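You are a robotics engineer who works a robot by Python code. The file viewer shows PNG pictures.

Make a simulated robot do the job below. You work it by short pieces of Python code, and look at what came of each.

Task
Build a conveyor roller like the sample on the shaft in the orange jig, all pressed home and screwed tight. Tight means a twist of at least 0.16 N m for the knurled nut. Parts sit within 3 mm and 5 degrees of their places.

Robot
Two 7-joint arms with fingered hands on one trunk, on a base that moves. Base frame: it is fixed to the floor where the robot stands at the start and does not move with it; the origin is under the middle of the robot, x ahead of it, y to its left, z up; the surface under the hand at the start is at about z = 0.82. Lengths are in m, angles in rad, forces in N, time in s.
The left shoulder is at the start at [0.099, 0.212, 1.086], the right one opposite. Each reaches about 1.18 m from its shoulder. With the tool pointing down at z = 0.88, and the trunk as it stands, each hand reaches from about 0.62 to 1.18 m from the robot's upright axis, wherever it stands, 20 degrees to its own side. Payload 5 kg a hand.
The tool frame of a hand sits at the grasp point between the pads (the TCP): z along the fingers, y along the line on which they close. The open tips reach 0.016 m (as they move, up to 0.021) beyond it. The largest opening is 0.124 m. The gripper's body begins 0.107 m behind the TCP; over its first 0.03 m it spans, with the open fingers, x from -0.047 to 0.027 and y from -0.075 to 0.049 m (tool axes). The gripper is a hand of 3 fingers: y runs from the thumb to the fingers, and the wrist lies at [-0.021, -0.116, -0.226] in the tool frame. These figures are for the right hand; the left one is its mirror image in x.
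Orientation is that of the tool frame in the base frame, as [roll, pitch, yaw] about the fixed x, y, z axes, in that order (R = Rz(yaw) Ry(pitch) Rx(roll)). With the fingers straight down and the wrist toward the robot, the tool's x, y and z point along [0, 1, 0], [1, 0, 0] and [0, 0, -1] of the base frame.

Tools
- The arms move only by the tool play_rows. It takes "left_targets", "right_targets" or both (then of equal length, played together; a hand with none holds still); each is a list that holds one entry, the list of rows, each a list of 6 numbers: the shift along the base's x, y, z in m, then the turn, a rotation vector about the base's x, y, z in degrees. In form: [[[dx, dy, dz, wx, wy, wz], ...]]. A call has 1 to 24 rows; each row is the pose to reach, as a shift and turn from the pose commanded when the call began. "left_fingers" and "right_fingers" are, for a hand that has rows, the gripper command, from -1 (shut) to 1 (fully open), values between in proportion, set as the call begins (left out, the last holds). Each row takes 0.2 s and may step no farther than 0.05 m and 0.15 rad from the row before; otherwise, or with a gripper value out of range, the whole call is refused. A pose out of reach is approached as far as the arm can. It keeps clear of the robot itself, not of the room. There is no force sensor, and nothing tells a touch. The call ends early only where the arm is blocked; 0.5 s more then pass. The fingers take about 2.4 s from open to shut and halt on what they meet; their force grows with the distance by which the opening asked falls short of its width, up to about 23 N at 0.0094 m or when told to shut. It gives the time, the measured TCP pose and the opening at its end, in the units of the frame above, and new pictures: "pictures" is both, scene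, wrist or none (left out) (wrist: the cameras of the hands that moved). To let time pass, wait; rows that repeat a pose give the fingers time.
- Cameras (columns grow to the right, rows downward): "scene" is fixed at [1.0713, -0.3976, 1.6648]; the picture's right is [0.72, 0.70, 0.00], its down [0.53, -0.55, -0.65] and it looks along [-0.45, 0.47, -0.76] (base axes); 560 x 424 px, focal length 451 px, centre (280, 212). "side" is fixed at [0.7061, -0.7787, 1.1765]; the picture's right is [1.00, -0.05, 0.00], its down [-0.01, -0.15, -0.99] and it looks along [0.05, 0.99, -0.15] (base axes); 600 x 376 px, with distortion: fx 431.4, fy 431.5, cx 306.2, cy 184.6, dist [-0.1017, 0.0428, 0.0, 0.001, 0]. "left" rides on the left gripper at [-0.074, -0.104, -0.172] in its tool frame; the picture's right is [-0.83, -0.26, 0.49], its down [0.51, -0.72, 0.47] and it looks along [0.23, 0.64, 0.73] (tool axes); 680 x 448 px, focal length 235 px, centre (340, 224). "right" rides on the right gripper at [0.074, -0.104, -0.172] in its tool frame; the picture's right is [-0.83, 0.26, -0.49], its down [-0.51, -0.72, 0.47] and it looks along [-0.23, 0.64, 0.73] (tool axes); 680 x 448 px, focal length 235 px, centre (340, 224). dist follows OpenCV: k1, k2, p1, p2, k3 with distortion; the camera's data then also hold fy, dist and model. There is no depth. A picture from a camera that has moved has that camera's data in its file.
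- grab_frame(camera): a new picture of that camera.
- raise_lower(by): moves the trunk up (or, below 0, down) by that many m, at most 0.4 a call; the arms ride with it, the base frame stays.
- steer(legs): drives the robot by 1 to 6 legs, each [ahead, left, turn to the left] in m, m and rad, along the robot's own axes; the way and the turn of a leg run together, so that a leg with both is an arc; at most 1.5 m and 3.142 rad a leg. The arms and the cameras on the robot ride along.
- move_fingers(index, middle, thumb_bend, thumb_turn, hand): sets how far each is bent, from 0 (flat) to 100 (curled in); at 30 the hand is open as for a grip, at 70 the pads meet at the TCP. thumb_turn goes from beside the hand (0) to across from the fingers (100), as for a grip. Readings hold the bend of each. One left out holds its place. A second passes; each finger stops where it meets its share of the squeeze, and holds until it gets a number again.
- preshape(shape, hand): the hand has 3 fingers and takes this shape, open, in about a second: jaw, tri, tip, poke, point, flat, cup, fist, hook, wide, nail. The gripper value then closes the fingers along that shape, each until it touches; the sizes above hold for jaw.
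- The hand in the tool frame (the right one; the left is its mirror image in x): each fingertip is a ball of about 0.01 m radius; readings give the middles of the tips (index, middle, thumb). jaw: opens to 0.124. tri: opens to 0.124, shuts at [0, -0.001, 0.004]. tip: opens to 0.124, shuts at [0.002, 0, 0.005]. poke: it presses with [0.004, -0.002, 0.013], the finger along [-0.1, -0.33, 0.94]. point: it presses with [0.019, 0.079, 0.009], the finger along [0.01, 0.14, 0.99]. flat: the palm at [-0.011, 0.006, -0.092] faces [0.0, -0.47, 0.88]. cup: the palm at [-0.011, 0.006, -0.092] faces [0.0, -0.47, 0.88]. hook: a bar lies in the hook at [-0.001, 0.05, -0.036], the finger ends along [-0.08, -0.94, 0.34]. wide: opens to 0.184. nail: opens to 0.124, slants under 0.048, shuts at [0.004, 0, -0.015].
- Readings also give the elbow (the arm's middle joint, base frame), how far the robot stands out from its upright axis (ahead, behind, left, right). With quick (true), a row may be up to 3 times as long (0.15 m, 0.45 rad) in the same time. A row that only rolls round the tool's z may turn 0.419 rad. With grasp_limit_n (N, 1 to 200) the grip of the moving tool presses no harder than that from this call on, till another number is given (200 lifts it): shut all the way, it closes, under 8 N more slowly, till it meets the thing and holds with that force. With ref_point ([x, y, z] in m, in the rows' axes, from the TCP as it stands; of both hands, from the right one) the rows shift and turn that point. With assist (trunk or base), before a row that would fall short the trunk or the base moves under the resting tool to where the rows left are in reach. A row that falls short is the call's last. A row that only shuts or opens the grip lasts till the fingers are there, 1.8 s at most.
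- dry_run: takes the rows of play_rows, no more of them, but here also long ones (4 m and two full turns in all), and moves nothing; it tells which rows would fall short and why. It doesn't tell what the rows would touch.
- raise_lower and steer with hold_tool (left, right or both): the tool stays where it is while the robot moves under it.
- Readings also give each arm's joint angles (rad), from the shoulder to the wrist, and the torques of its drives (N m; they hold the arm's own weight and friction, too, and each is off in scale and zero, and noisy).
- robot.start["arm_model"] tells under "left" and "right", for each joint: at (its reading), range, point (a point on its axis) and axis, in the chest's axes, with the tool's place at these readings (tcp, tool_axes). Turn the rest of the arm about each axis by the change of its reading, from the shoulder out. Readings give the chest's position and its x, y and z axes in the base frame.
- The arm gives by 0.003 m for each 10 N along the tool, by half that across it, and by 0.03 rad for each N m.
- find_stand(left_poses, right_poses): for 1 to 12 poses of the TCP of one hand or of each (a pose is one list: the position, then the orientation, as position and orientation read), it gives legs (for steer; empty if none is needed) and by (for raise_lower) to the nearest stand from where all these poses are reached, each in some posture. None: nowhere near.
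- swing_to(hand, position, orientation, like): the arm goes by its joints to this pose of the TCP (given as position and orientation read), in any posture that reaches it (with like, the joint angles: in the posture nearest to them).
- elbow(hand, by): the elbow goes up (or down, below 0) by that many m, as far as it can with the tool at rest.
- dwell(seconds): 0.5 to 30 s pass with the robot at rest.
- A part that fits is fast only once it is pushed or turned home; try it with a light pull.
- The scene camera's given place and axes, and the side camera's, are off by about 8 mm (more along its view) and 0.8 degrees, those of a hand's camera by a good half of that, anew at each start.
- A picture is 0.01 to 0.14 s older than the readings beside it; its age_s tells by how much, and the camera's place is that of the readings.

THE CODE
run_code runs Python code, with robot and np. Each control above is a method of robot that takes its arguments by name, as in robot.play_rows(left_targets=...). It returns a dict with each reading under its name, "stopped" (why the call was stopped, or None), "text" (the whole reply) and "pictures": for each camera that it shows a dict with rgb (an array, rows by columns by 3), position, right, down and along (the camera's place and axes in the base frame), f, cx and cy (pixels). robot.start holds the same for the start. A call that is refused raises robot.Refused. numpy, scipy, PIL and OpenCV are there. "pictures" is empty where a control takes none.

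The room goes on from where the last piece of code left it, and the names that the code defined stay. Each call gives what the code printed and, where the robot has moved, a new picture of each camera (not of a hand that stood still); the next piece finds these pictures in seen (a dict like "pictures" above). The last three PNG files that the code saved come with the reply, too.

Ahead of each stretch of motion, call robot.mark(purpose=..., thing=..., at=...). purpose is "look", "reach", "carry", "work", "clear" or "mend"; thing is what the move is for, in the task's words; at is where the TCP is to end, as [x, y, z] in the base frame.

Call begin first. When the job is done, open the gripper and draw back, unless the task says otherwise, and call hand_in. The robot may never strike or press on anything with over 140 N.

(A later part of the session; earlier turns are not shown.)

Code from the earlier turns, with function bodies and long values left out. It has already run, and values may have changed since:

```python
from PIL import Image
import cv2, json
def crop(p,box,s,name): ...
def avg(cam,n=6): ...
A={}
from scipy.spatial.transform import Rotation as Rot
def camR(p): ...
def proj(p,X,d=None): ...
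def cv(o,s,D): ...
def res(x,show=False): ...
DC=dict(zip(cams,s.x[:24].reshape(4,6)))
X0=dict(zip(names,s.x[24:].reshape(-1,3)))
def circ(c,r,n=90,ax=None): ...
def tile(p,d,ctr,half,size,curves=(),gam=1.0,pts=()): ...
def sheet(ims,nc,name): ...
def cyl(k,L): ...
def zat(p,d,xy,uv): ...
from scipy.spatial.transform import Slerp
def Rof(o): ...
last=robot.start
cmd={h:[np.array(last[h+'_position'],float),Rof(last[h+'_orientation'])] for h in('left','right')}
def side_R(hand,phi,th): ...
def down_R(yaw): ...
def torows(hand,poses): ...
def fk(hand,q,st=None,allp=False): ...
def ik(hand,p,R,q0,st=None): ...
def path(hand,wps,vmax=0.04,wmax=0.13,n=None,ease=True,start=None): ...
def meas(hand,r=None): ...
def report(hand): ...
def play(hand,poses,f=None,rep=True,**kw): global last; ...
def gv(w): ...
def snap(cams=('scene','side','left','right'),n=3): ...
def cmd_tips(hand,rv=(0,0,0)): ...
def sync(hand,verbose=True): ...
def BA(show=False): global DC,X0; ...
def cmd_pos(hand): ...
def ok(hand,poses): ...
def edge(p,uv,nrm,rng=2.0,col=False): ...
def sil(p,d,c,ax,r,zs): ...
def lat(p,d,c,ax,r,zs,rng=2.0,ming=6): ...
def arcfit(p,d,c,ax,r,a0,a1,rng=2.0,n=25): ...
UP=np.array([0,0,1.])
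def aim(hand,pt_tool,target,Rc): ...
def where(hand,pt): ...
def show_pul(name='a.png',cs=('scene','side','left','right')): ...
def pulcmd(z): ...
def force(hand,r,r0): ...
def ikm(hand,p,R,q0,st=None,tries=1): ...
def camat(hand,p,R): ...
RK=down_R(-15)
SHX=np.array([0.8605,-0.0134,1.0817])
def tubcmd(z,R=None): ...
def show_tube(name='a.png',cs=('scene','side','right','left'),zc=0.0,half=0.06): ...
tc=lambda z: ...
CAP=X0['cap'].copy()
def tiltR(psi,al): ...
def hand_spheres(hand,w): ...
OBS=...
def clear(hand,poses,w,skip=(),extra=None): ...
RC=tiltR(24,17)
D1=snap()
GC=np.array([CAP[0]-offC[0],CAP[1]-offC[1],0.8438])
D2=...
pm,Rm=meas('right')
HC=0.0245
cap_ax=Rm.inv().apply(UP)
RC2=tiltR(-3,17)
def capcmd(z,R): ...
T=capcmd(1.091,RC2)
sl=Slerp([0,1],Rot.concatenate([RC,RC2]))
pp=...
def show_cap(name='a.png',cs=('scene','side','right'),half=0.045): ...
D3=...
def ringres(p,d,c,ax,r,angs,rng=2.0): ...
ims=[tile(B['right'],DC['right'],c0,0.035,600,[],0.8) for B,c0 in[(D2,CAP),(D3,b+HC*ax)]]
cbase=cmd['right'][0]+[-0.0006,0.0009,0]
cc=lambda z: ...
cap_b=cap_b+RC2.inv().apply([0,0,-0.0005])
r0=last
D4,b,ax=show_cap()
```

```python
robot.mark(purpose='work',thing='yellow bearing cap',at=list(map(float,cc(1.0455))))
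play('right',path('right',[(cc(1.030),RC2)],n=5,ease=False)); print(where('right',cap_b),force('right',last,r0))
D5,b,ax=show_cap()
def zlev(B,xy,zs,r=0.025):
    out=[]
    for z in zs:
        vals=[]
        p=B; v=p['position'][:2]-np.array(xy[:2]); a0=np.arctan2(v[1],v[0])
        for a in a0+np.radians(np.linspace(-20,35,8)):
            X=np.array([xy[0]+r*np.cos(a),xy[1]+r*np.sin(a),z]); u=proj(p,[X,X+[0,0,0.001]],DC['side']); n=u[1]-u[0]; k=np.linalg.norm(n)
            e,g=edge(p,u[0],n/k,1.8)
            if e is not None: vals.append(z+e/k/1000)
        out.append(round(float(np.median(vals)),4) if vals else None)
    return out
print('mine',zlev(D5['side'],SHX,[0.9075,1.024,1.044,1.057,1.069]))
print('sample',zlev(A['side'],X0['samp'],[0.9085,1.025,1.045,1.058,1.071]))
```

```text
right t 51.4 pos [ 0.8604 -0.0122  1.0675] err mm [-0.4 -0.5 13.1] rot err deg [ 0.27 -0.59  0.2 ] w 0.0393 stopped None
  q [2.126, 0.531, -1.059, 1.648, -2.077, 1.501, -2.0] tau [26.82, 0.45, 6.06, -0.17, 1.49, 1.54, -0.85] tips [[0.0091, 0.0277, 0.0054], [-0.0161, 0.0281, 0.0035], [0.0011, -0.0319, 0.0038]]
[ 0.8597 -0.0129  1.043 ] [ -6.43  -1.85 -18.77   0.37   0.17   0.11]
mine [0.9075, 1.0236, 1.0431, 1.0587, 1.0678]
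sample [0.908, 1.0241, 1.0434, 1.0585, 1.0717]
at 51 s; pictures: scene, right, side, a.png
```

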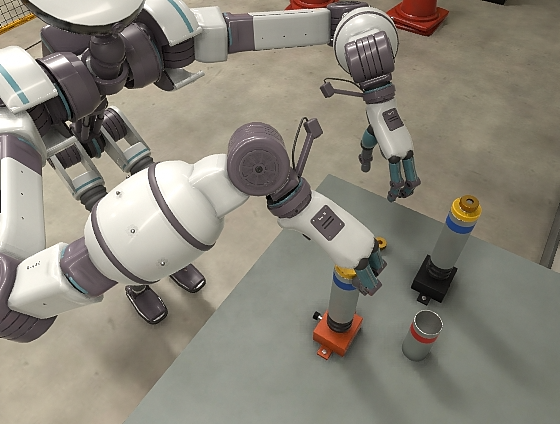

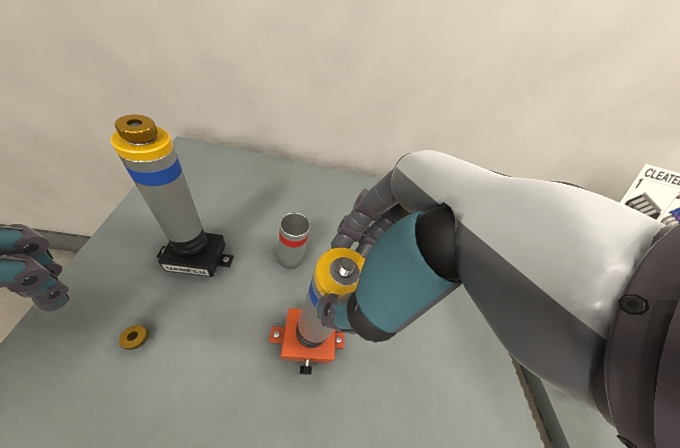

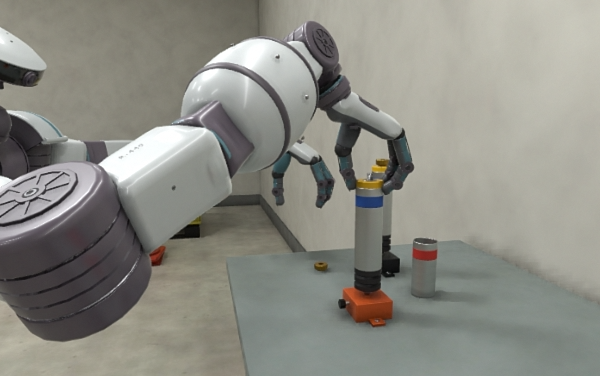

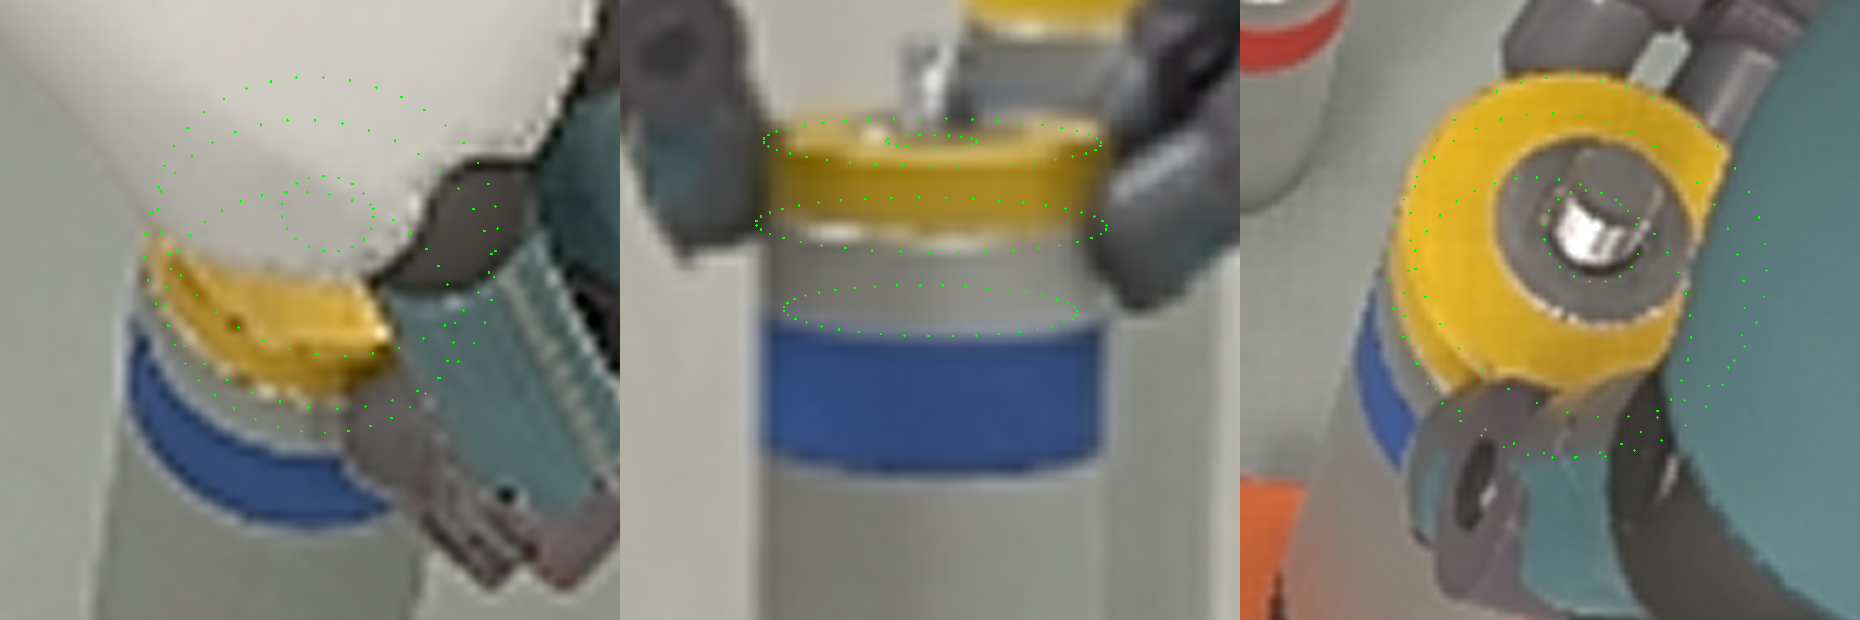

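```python
play('right',path('right',[(cc(1.048),RC2)],n=3,ease=False)); print(where('right',cap_b),force('right',last,r0))
D6,b,ax=show_cap()
print('pressed',zlev(D5['side'],SHX,[0.869,0.9075,1.024,1.044,1.059,1.069]))
print('pulled',zlev(D6['side'],SHX,[0.871,0.910,1.026,1.046,1.061,1.071]))
```

```text
right t 52.5 pos [ 0.8616 -0.0114  1.0698] err mm [ 0.8  0.3 -2.6] rot err deg [0.08 0.08 0.12] w 0.0383 stopped None
  q [2.136, 0.524, -1.059, 1.639, -2.066, 1.517, -2.002] tau [44.26, 0.28, 17.03, 0.31, -1.39, -2.17, -0.46] tips [[0.0091, 0.0277, 0.0054], [-0.0171, 0.0279, 0.0041], [0.0005, -0.0317, 0.0029]]
[ 0.8606 -0.0122  1.0454] [ 0.59 -0.04  2.23  0.06 -0.14  0.2 ]
pressed [0.8684, 0.9075, 1.0236, 1.0431, 1.0587, 1.0678]
pulled [0.8698, 0.9085, 1.0251, 1.0446, 1.0596, 1.0712]
at 53 s; pictures: scene, right, side, a.png
```

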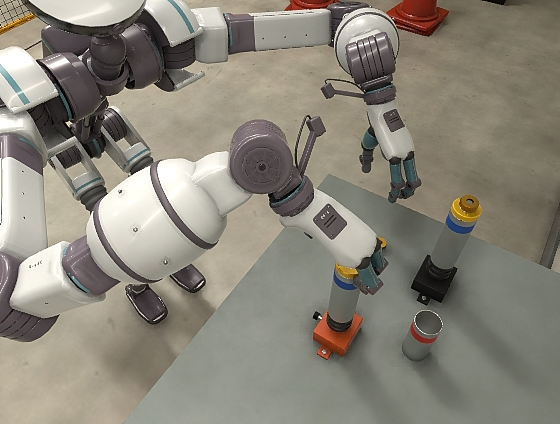

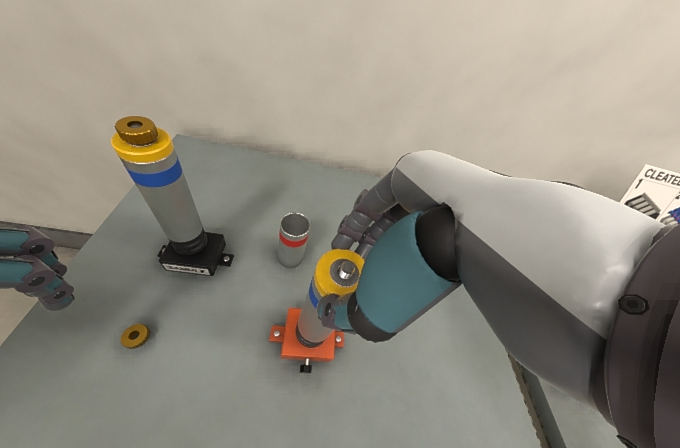

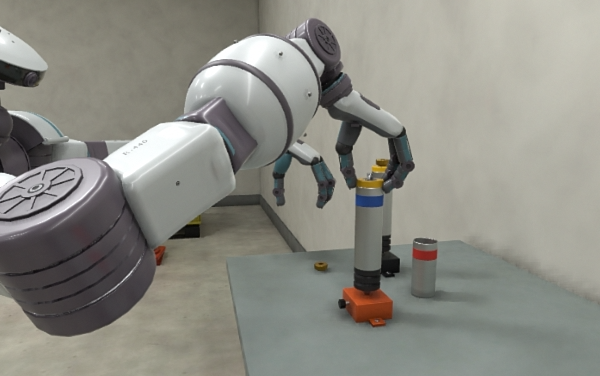

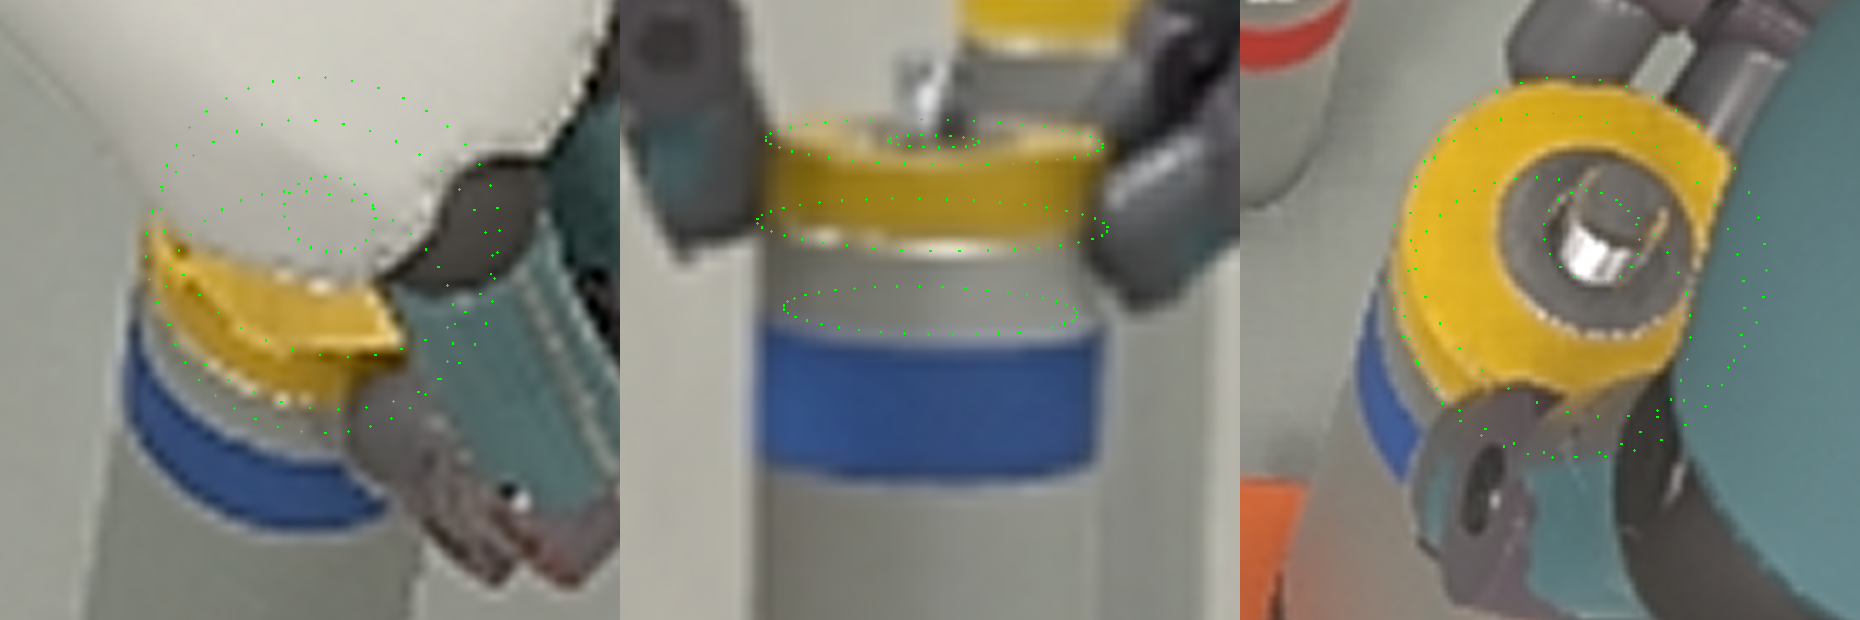

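```python
for P_,yw in[([0.70,-0.2,1.03],15),([0.70,-0.2,1.06],20),([0.71,-0.17,1.04],15),([0.69,-0.25,1.08],20)]:
    ck=camat('right',np.array(P_),down_R(yw)); u=proj(ck,[SHX+[0,0,0.02],SHX,SHX+[0,0,0.001],[*SHX[:2],0.87]])
    print(P_,yw,ck['position'],u[[0,1,3]].round(0).tolist(),np.linalg.norm(u[2]-u[1]).round(2),ok('right',path('right',[(P_,down_R(yw))])))
NUT=X0['nut'].copy()
for y0 in(60,75,90):
  for y1 in(-100,-120,-140):
    poses=[(np.array([*NUT[:2],0.83]),down_R(0)),(np.array([0.81,0.12,1.11]),down_R(y0*0.5)),(np.array([*SHX[:2],1.10]),down_R(y0))]+[(np.array([*SHX[:2],1.085]),down_R(y)) for y in np.linspace(y0,y1,9)]
    r=robot.dry_run(left_targets=[torows('left',poses)]); print(y0,y1,r['text'].split('\n')[0][:200])
```

```text
[0.7, -0.2, 1.03] 15 [ 0.5808 -0.1549  1.2014] [[319.0, 33.0], [312.0, 51.0], [264.0, 170.0]] 0.95 True
[0.7, -0.2, 1.06] 20 [ 0.5773 -0.1655  1.2314] [[325.0, 67.0], [318.0, 82.0], [272.0, 181.0]] 0.78 True
[0.71, -0.17, 1.04] 15 [ 0.5908 -0.1249  1.2114] [[331.0, 62.0], [323.0, 79.0], [272.0, 187.0]] 0.89 True
[0.69, -0.25, 1.08] 20 [ 0.5673 -0.2155  1.2514] [[296.0, 54.0], [291.0, 68.0], [255.0, 168.0]] 0.74 True
60 -100 left hand would fall short: row 3, 4, 5, 6, 7, 8, 9, 10, 11 (row 3: the arm would meet the other arm; short by 0.115 m and 0.419 rad; another posture of the arm reaches the last pose; with assist the 
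60 -120 left hand would fall short: row 3, 4, 5, 6, 7, 8, 9, 10 (row 3: the arm would meet the other arm; short by 0.115 m and 0.419 rad; another posture of the arm reaches the last pose; with assist the robo
60 -140 left hand would fall short: row 3, 4, 5, 6, 7, 8, 9, 10 (row 3: the arm would meet the other arm; short by 0.115 m and 0.419 rad; another posture of the arm reaches the last pose; with assist the robo
75 -100 left hand would fall short: row 3, 4, 5, 6, 7, 8, 9, 10, 11 (row 3: the arm would meet the other arm; short by 0.125 m and 0.576 rad; another posture of the arm reaches the last pose; with assist the 
75 -120 left hand would fall short: row 3, 4, 5, 6, 7, 8, 9, 10 (row 3: the arm would meet the other arm; short by 0.125 m and 0.576 rad; another posture of the arm reaches the last pose; with assist the robo
75 -140 left hand would fall short: row 3, 4, 5, 6, 7, 8, 9, 10 (row 3: the arm would meet the other arm; short by 0.125 m and 0.576 rad; another posture of the arm reaches the last pose; with assist the robo
90 -100 left hand would fall short: row 3, 4, 5, 6, 7, 8, 9, 10 (row 3: the arm would meet the other arm; short by 0.134 m and 0.75 rad; another posture of the arm reaches the last pose; with assist the robot
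90 -120 left hand would fall short: row 3, 4, 5, 6, 7, 8, 9, 10 (row 3: the arm would meet the other arm; short by 0.134 m and 0.75 rad; another posture of the arm reaches the last pose; with assist the robot
90 -140 left hand would fall short: row 3, 4, 5, 6, 7, 8, 9 (row 3: the arm would meet the other arm; short by 0.134 m and 0.75 rad; another posture of the arm reaches the last pose; with assist the robot loo
at 53 s; pictures: scene, side
```

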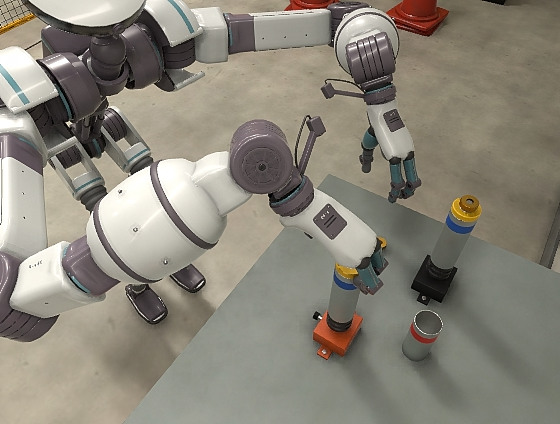

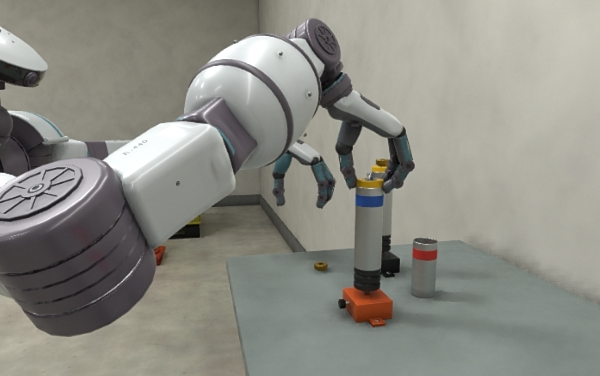

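```python
seat=cc(1.042); RW=down_R(15); PW=np.array([0.70,-0.21,1.03])
sl=Slerp([0,1],Rot.concatenate([RC2,RW]))
ret=path('right',[(seat+[-0.001,-0.03,0.018],RC2),([0.835,-0.105,1.085],sl(0.3)),(PW,RW)],start=(seat,RC2))
OBS['tube']=([0.8605,-0.0134],0.025,1.071)
print(clear('right',ret,0.076))
if ok('right',[(seat,RC2)]+ret):
    play('right',path('right',[(seat,RC2)],n=2))
    robot.mark(purpose='clear',thing='yellow bearing cap',at=list(map(float,PW)))
    play('right',[(seat,RC2)],f=gv(0.076))
    play('right',ret)
    E0=snap()
    print('mine',zlev(E0['side'],SHX,[0.869,0.9075,1.024,1.044,1.058,1.069]))
    cur=[circ([*SHX[:2],1.070],0.024,40),circ(SHX,0.006,20)]
    sheet([tile(E0[c],DC[c],SHX-[0,0,0.015],0.04,600,cur,0.8) for c in('scene','side','right')],3,'a.png')
    for y0 in(60,75,90):
      for y1 in(-100,-120,-140):
        poses=[(np.array([*NUT[:2],0.83]),down_R(0)),(np.array([0.81,0.12,1.11]),down_R(y0*0.5)),(np.array([*SHX[:2],1.10]),down_R(y0))]+[(np.array([*SHX[:2],1.085]),down_R(y)) for y in np.linspace(y0,y1,9)]
        r=robot.dry_run(left_targets=[torows('left',poses)]); print(y0,y1,r['text'].split('\n')[0][:200])
```

```text
[(0.012, 'tube', 0), (0.024, 'tube', 6), (0.042, 'tube', 6), (0.066, 'tube', 6), (0.09, 'tube', 8), (0.111, 'tube', 8), (0.131, 'tube', 10), (0.146, 'tube', 10), (0.153, 'tube', 10)]
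right t 53.2 pos [ 0.86   -0.013   1.0691] err mm [-0.8 -1.3  2.7] rot err deg [ 0.01 -0.14  0.16] w 0.0384 stopped None
  q [2.133, 0.527, -1.061, 1.642, -2.07, 1.51, -2.0] tau [40.2, 0.6, 14.54, 1.49, -0.61, -0.93, -0.47] tips [[0.0091, 0.0277, 0.0054], [-0.016, 0.028, 0.0037], [0.0005, -0.0317, 0.0029]]
right t 55.0 pos [ 0.8599 -0.012   1.0663] err mm [-0.9 -0.3 -0.1] rot err deg [-0.09  0.15  0.08] w 0.0749 stopped None
  q [2.131, 0.525, -1.061, 1.642, -2.07, 1.511, -2.0] tau [43.65, 1.22, 15.4, 0.6, -1.13, -1.54, -0.32] tips [[0.0091, 0.0472, 0.0048], [-0.0155, 0.0476, 0.0051], [0.0001, -0.0485, 0.0024]]
right t 57.2 pos [ 0.6985 -0.2107  1.0307] err mm [-1.5 -0.7  0.7] rot err deg [-0.01 -0.39  0.02] w 0.075 stopped None
  q [2.046, 1.004, -0.976, 2.094, -1.874, 1.546, -2.403] tau [31.52, 2.19, 14.16, -2.1, -0.94, -1.35, -0.38] tips [[0.0091, 0.0472, 0.0048], [-0.0155, 0.0476, 0.0051], [0.0001, -0.0485, 0.0024]]
mine [0.8684, 0.9075, 1.0236, 1.0431, 1.0581, 1.068]
60 -100 every row is in reach
60 -120 every row is in reach
60 -140 every row is in reach
75 -100 every row is in reach
75 -120 every row is in reach
75 -140 every row is in reach
90 -100 every row is in reach
90 -120 every row is in reach
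90 -140 every row is in reach
at 57 s; pictures: scene, right, side, a.png
```

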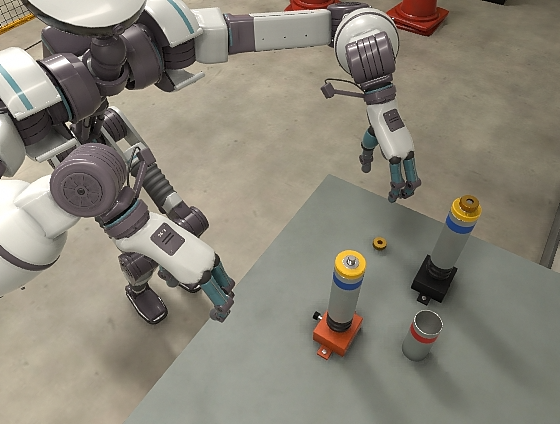

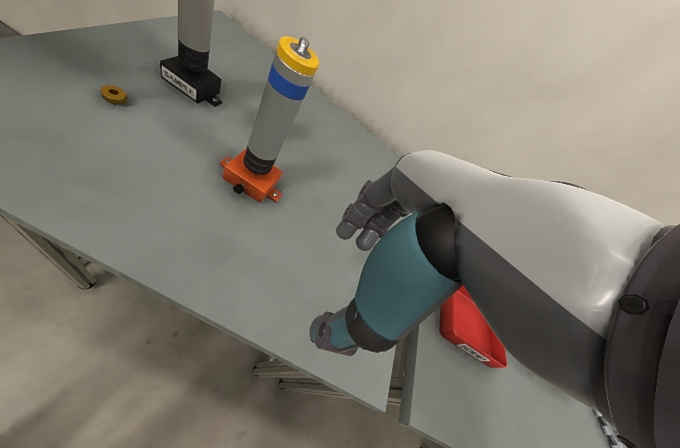

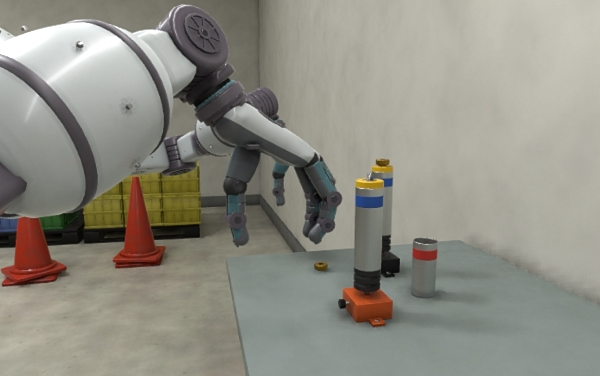

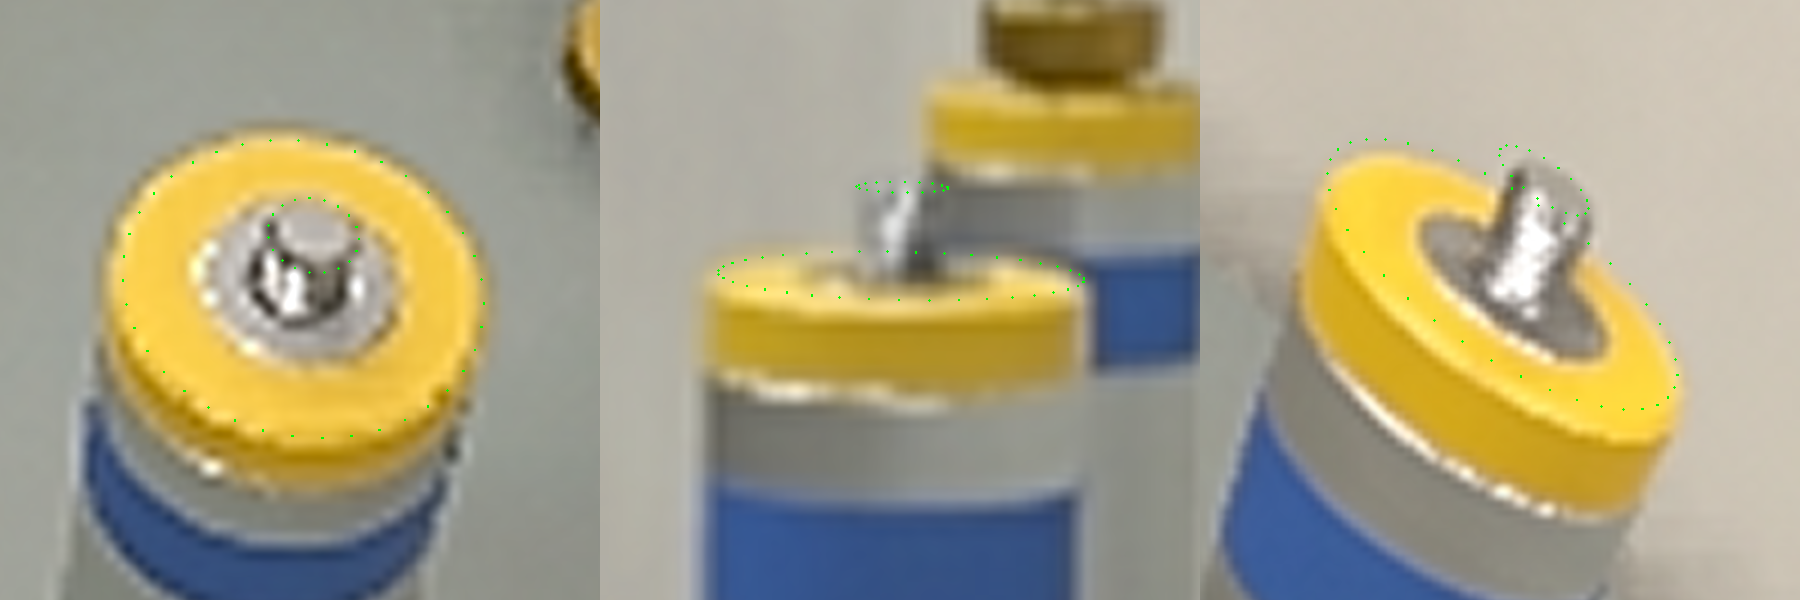

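```python
RN=down_R(15); NT=np.array([0.002,0.0,0.0])
offN=RN.apply(NT); GN=np.array([NUT[0]-offN[0],NUT[1]-offN[1],0.8345])
pp=path('left',[(GN+[-0.01,0.006,0.08],Slerp([0,1],Rot.concatenate([RK,RN]))(0.75)),(GN+[0,0,0.025],RN)])
print(clear('left',pp+[(GN,RN)],0.078))
if ok('left',pp+[(GN,RN)]):
    robot.mark(purpose='reach',thing='knurled nut',at=list(map(float,GN)))
    play('left',pp,f=gv(0.052))
    E1=snap(); pm,Rm=meas('left')
    sheet([tile(E1[c],DC[c],NUT+[0,0,0.01],0.05,600,[circ(NUT,0.015,30),circ(NUT-[0,0,0.016],0.016,30),circ(NUT,0.006,20)],0.8,pts=Rm.apply(last['left_fingertips'])+pm) for c in E1],2,'a.png')
    print(arcfit(E1['left'],DC['left'],NUT,UP,0.006,0,350))
```

```text
[(0.078, 'samp', 11), (0.066, 'samp', 10), (0.054, 'samp', 10), (0.044, 'samp', 10), (0.037, 'samp', 10), (0.034, 'samp', 10), (0.033, 'samp', 10), (0.033, 'samp', 10)]
left t 59.1 pos [0.7946 0.2253 0.8581] err mm [ 0.5  0.2 -1.4] rot err deg [-0.01  0.03  0.08] w 0.0503 stopped None
  q [1.963, 0.904, -1.272, 1.944, 0.859, -1.52, 1.241] tau [33.32, 2.83, 18.94, 1.1, -1.21, 0.83, 0.28] tips [[-0.0078, 0.035, 0.0054], [0.0146, 0.0353, 0.0047], [0.0005, -0.0367, 0.0039]]
{'l': array([ 0.78, -0.63]), 'v': array([-0.63, -0.78]), 'x': array([-1.24,  0.33,  0.07]), 'n': 25, 'rms': np.float64(0.12)}
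at 59 s; pictures: scene, left, side, a.png
```

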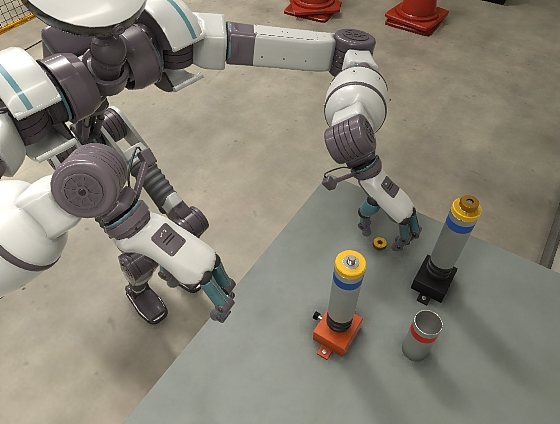

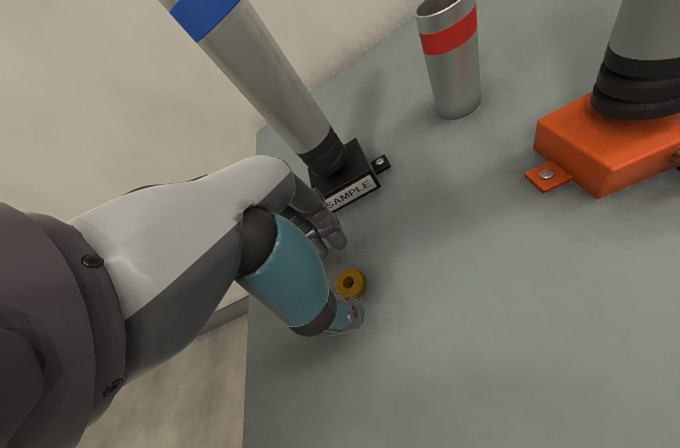

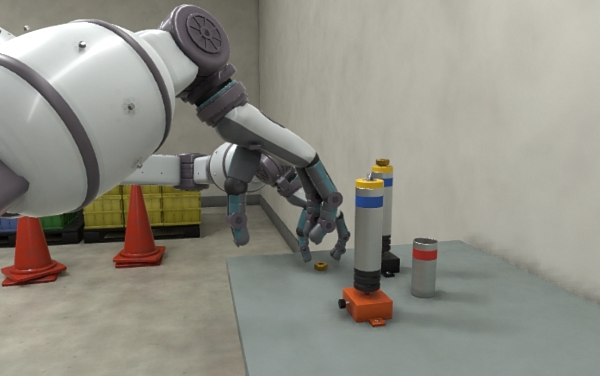

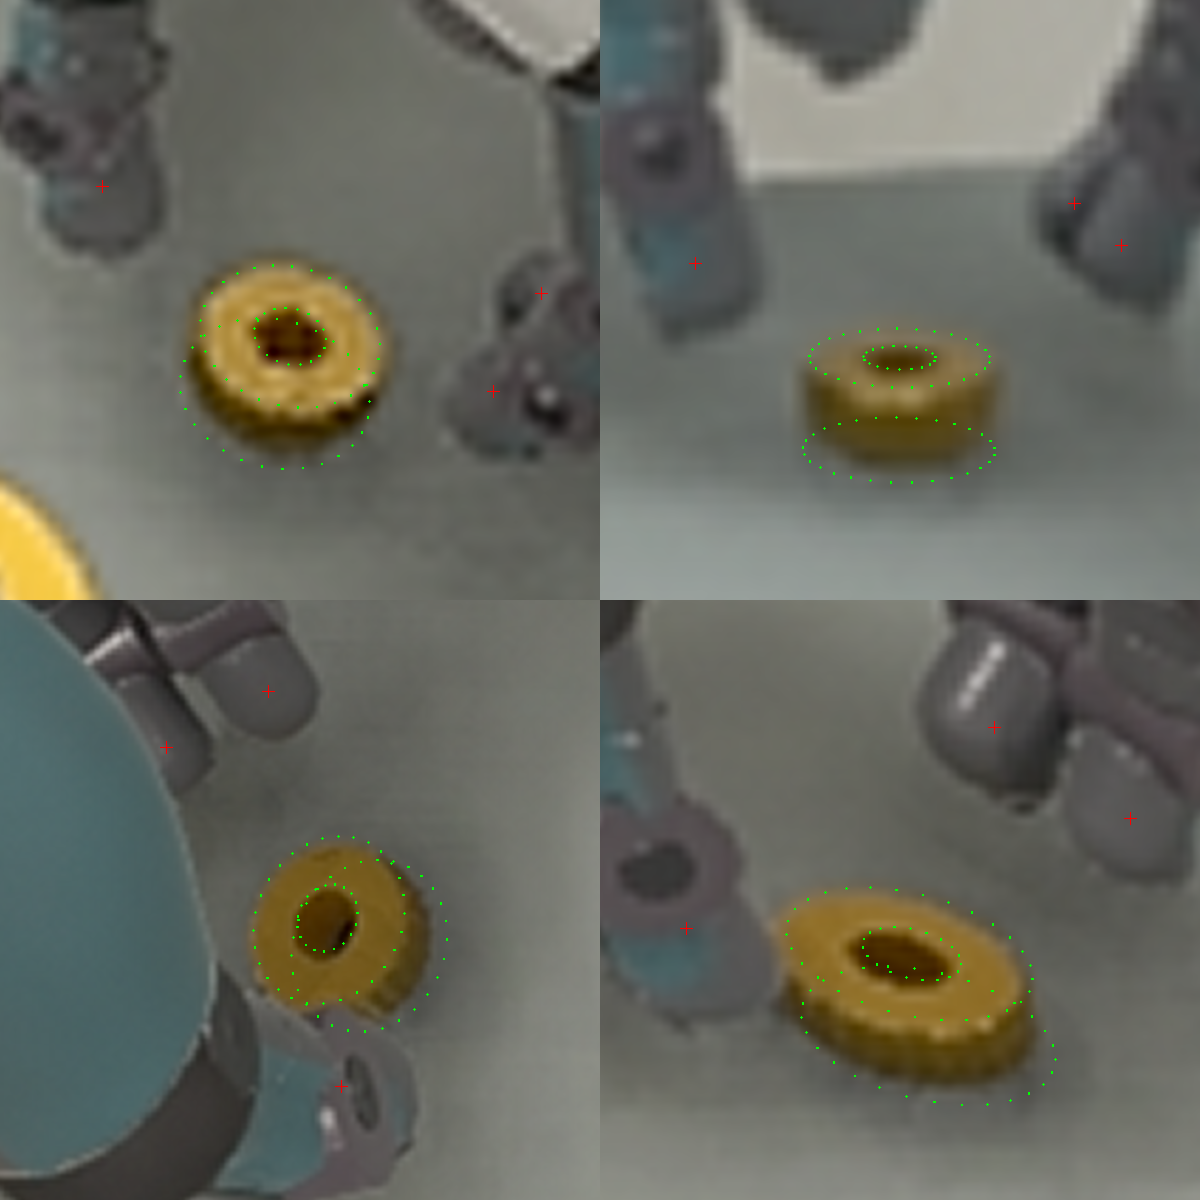

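```python
NUT=np.array([0.7931,0.2273,0.8339])
GN=np.array([NUT[0]-offN[0]-0.0003,NUT[1]-offN[1]-0.0002,0.8345])
r0=last
play('left',path('left',[(GN,RN)],n=4),f=gv(0.044)); print(force('left',last,r0))
play('left',[(GN,RN)],f=-1,grasp_limit_n=14); print(force('left',last,r0))
E2=snap(); pm,Rm=meas('left')
sheet([tile(E2[c],DC[c],NUT,0.04,600,[circ(NUT,0.015,30),circ(NUT-[0,0,0.012],0.016,30),circ(NUT,0.006,20)],0.7,pts=Rm.apply(last['left_fingertips'])+pm) for c in E2],2,'a.png')
print(arcfit(E2['left'],DC['left'],NUT,UP,0.006,0,350),arcfit(E2['scene'],DC['scene'],NUT,UP,0.006,0,350),arcfit(E1['scene'],DC['scene'],NUT,UP,0.006,0,350))
```

```text
left t 60.3 pos [0.7937 0.2248 0.8362] err mm [ 0.4 -0.4  1.7] rot err deg [ 0.01 -0.03  0.08] w 0.0438 stopped None
  q [1.944, 0.909, -1.299, 1.946, 0.833, -1.489, 1.258] tau [30.82, 2.42, 17.05, 1.42, -0.61, 0.66, 0.25] tips [[-0.0081, 0.0311, 0.0052], [0.0151, 0.0323, 0.0044], [-0.0001, -0.0321, 0.0027]]
[-1.08 -0.58 -3.17 -0.   -0.01  0.02]
left t 61.0 pos [0.7932 0.2243 0.8364] err mm [-0.1 -0.9  1.9] rot err deg [-0.15  0.11  0.02] w 0.0336 stopped None
  q [1.946, 0.909, -1.299, 1.946, 0.836, -1.489, 1.258] tau [31.69, 2.59, 17.49, 0.89, -1.04, 0.69, 0.15] tips [[-0.0075, 0.0261, 0.0048], [0.0143, 0.0237, 0.0052], [0.0005, -0.0278, 0.0042]]
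[ 0.22  0.07 -2.56  0.08 -0.   -0.06]
{'l': array([ 0.78, -0.63]), 'v': array([-0.63, -0.78]), 'x': array([-0.47,  1.18,  0.15]), 'n': 25, 'rms': np.float64(0.19)} {'l': array([0.91, 0.41]), 'v': array([ 0.41, -0.91]), 'x': array([ 0.47,  1.09, -0.24]), 'n': 25, 'rms': np.float64(0.07)} {'l': array([0.91, 0.41]), 'v': array([ 0.41, -0.91]), 'x': array([ 0.43,  1.07, -0.26]), 'n': 25, 'rms': np.float64(0.07)}
at 61 s; pictures: scene, left, side, a.png
```

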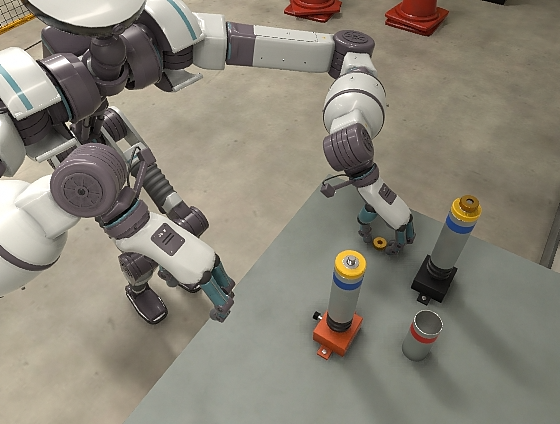

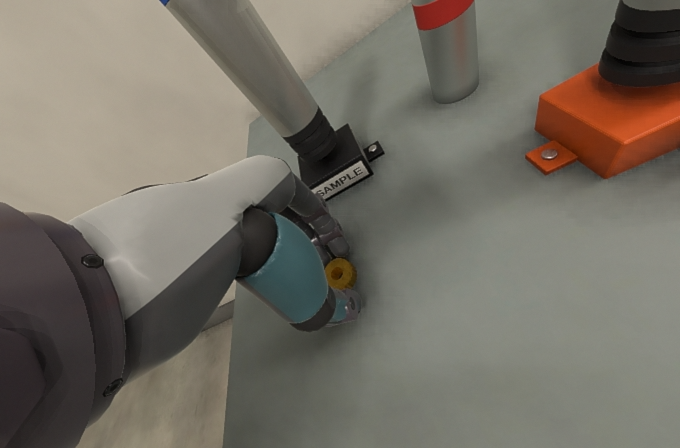

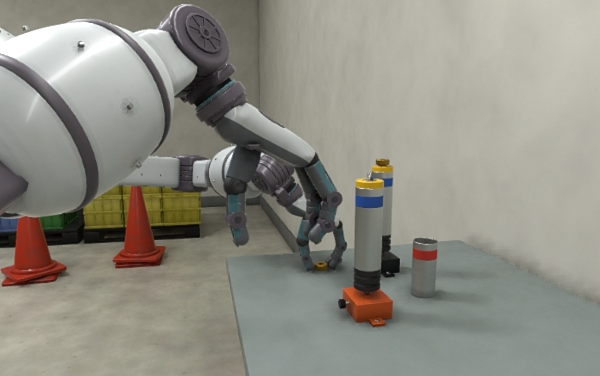

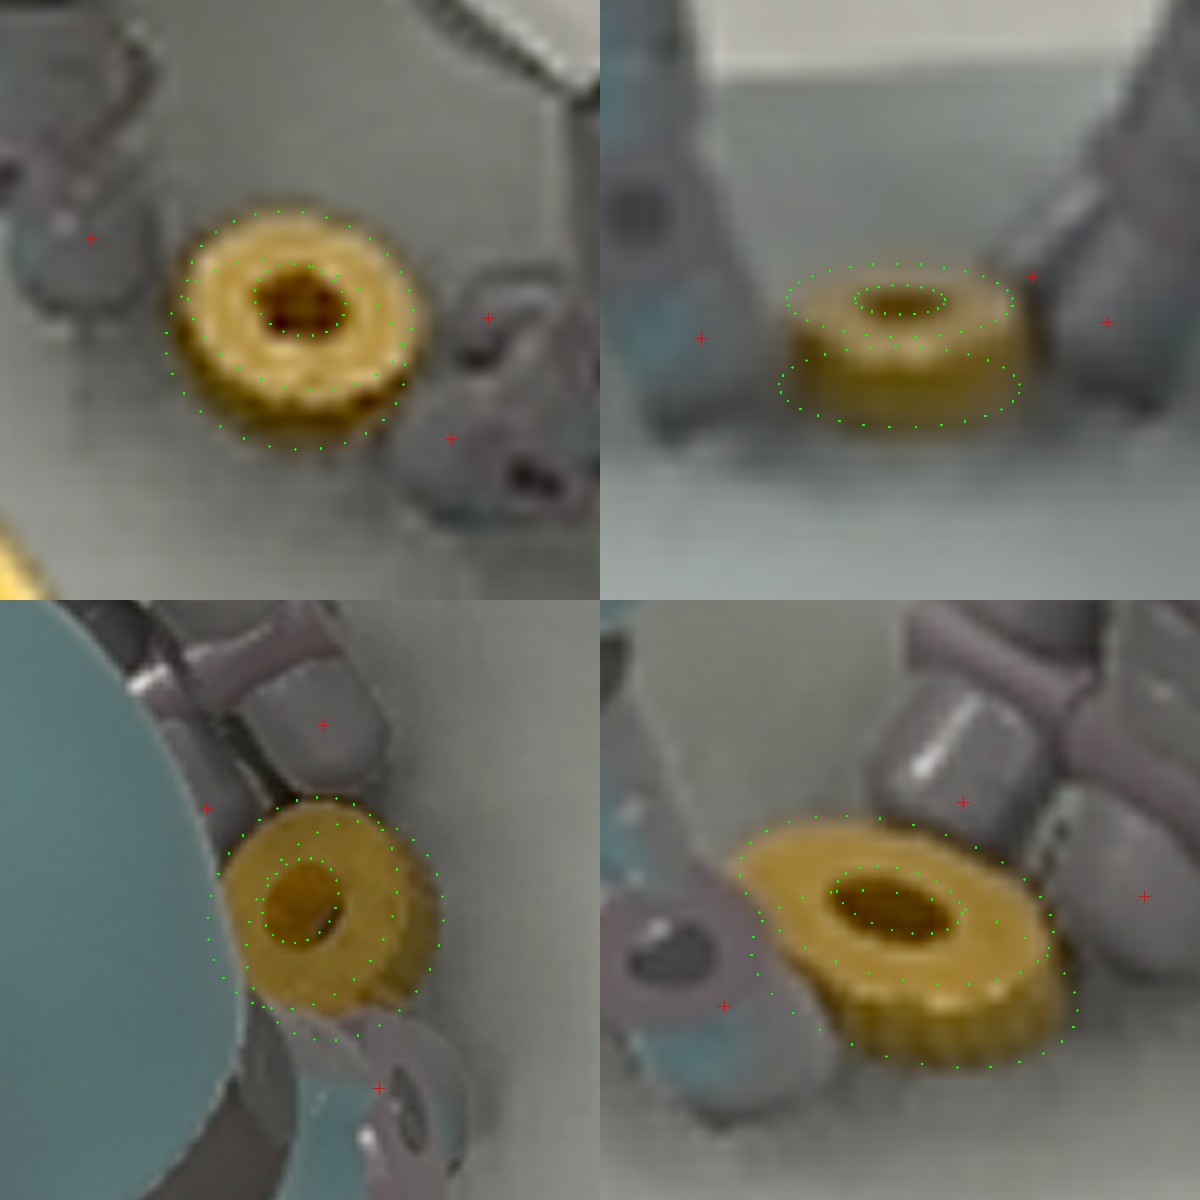

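```python
play('left',[(GN+[0,0,0.0008],RN)]*2); print(force('left',last,r0),last['left_bend'])
E3=snap(); pm,Rm=meas('left')
sheet([tile(E3[c],DC[c],NUT,0.04,600,[circ(NUT,0.015,30),circ(NUT-[0,0,0.012],0.016,30),circ(NUT,0.006,20)],0.7,pts=Rm.apply(last['left_fingertips'])+pm) for c in E3],2,'a.png')
print(arcfit(E3['left'],DC['left'],NUT,UP,0.006,0,350),arcfit(E3['scene'],DC['scene'],NUT,UP,0.006,0,350))
```

```text
left t 61.9 pos [0.7932 0.2256 0.8367] err mm [-0.1  0.4  1.4] rot err deg [-0.04  0.14  0.02] w 0.0229 stopped None
  q [1.946, 0.909, -1.299, 1.948, 0.836, -1.491, 1.258] tau [31.65, 3.75, 17.84, 1.87, -1.15, 0.89, 0.32] tips [[-0.0089, 0.0213, 0.0046], [0.015, 0.0192, 0.0053], [-0.0011, -0.0242, 0.004]]
[-0.26 -0.25 -1.95 -0.02 -0.21  0.01] [63.0, 64.0, 62.0, 100.0]
{'l': array([ 0.78, -0.63]), 'v': array([-0.63, -0.78]), 'x': array([-0.1 ,  1.13,  0.31]), 'n': 24, 'rms': np.float64(0.66)} {'l': array([0.91, 0.41]), 'v': array([ 0.41, -0.91]), 'x': array([ 0.28,  1.15, -0.21]), 'n': 25, 'rms': np.float64(0.06)}
at 62 s; pictures: scene, left, side, a.png
```

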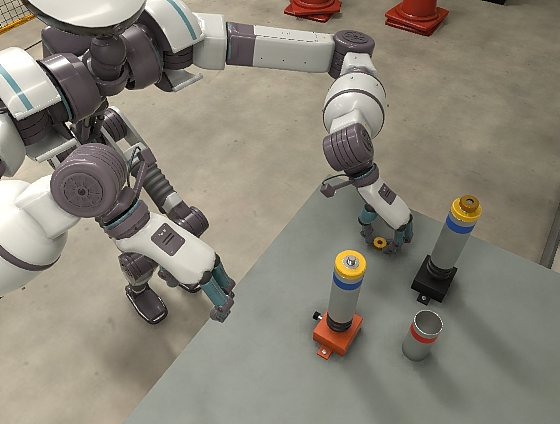

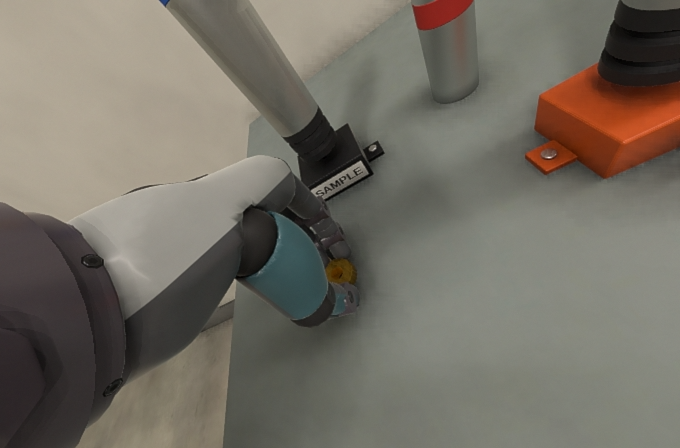

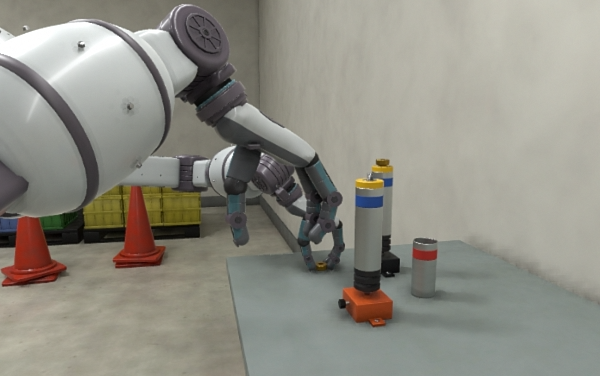

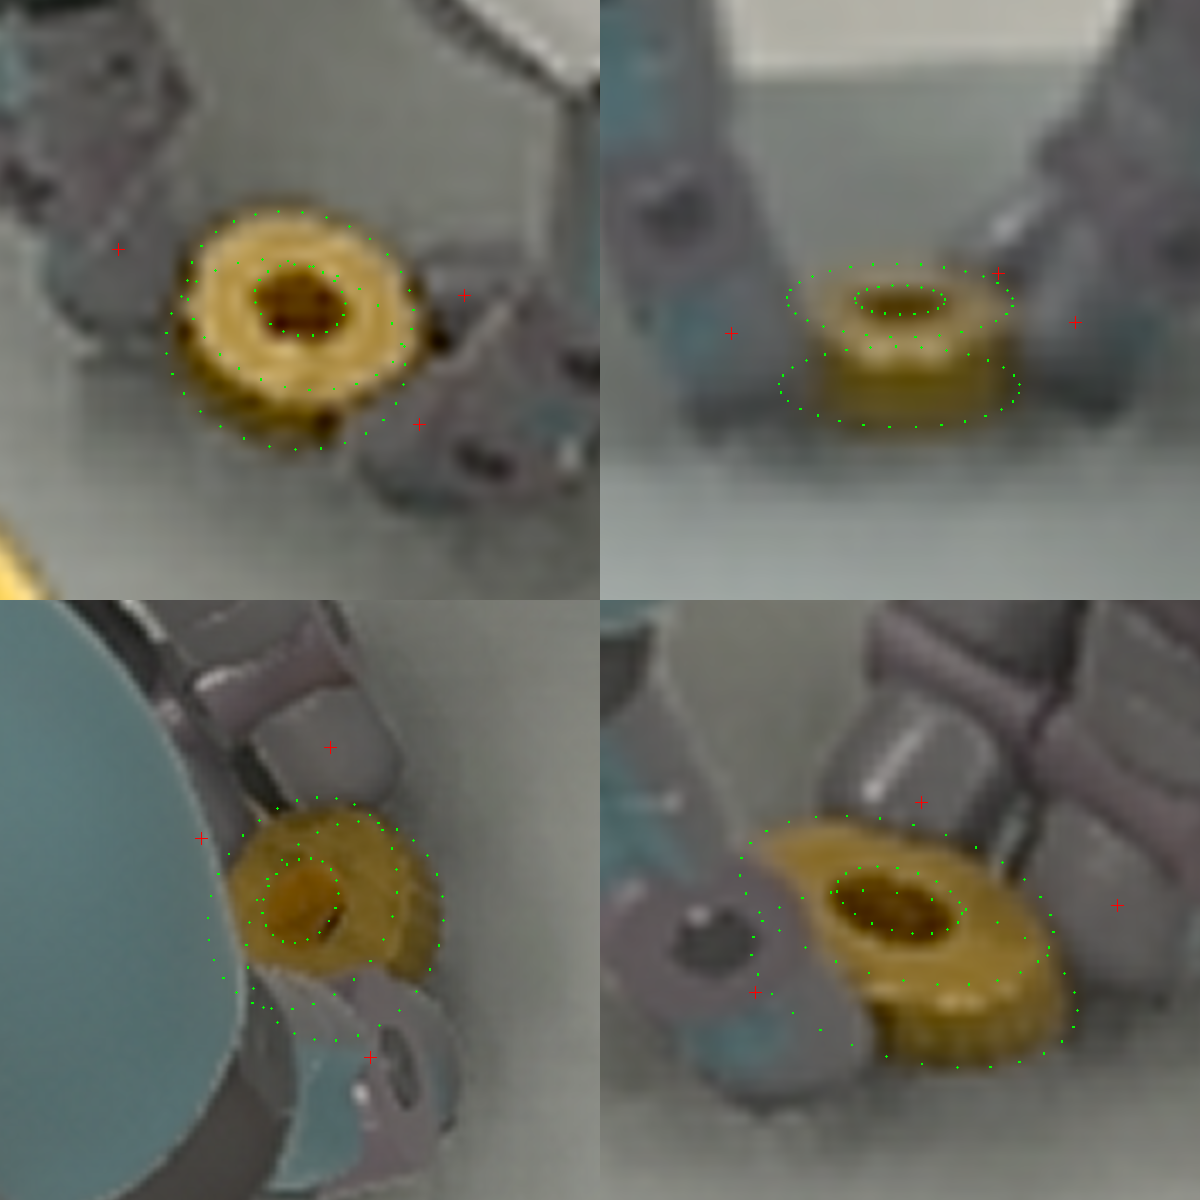

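```python
pm,Rm=meas('left'); HN=0.014
nut_b=Rm.inv().apply(np.array([0.7934,0.2268,0.820])-pm); nut_ax=Rm.inv().apply(UP); print(nut_b)
Y0=85; RS=down_R(Y0)
def nutcmd(z,R): return np.array([SHX[0],SHX[1],z])-R.apply(nut_b)
T=nutcmd(1.089,RS)
up=[(GN+[0,0,dz],RN) for dz in(0.006,0.014,0.026)]
pp=path('left',[([0.795,0.20,0.96],down_R(28)),([0.82,0.11,1.10],down_R(55)),([0.848,0.025,1.122],down_R(78)),(T,RS)],start=up[-1],wmax=0.12)
print(len(pp),clear('left',pp,0.025))
def nutpix(B):
    c=B['rgb'][250:300,315:370].astype(float); m=(c[...,0]>1.9*c[...,2])&(c[...,0]>50); yy,xx=np.nonzero(m); return m.sum(),round(xx.mean()+315.5,2),round(yy.mean()+250.5,2)
def show_nut(name='a.png',cs=('scene','side','right','left'),half=0.035):
    B=snap(cs); pm,Rm=meas('left'); b=pm+Rm.apply(nut_b); ax=Rm.apply(nut_ax)
    cur=[circ(b,0.015,30,ax),circ(b+HN*ax,0.015,30,ax),circ(b+HN*ax,0.006,16,ax)]
    sheet([tile(B[c],DC[c],b,half,560,cur,0.7) for c in B],2,name); return B,b,ax
print(nutpix(E3['left']))
if ok('left',up+pp):
    robot.mark(purpose='carry',thing='knurled nut',at=list(map(float,nutcmd(1.08,RS))))
    play('left',up); n1=nutpix(avg('left',1)[0]); print(n1)
    if last['left_gripper_width']>0.019 and abs(n1[2]-nutpix(E3['left'])[2])<2.5:
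        play('left',pp)
    E4,b,ax=show_nut(); print(nutpix(E4['left']),b,ax)
```

```text
[0.0011 0.0005 0.0167]
14 [(0.041, 'samp', 12), (0.042, 'samp', 12), (0.042, 'samp', 12), (0.043, 'samp', 12), (0.044, 'samp', 12), (0.054, 'samp', 12), (0.074, 'samp', 12), (0.087, 'tube', 0), (0.067, 'tube', 0), (0.051, 'tube', 0), (0.039, 'tube', 0), (0.025, 'shaft', 0), (0.015, 'shaft', 0), (0.014, 'shaft', 6)]
(np.int64(602), np.float64(341.05), np.float64(271.57))
left t 63.0 pos [0.7929 0.2245 0.8603] err mm [-0.4 -0.7 -0.2] rot err deg [-0.01  0.03  0.02] w 0.0212 stopped None
  q [1.967, 0.908, -1.274, 1.95, 0.862, -1.52, 1.243] tau [34.45, 2.27, 19.62, 1.32, -1.14, 0.9, 0.31] tips [[-0.0087, 0.0198, 0.0055], [0.0156, 0.0184, 0.0051], [-0.0011, -0.0242, 0.004]]
(np.int64(557), np.float64(341.66), np.float64(271.3))
left t 66.3 pos [ 0.8626 -0.0149  1.1059] err mm [ 1.  -0.9  0.2] rot err deg [ 0.09 -0.06  0.1 ] w 0.0211 stopped None
  q [2.712, 0.024, -1.955, 0.995, 1.698, -2.011, 2.239] tau [44.06, 4.86, 11.47, -8.96, -1.17, -0.28, 0.35] tips [[-0.0087, 0.0198, 0.0055], [0.0152, 0.0182, 0.0048], [-0.0011, -0.0242, 0.004]]
(np.int64(839), np.float64(352.58), np.float64(276.3)) [ 0.8616 -0.0142  1.0892] [-0.0014 -0.0041  1.    ]
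at 66 s; pictures: scene, left, side, a.png
```

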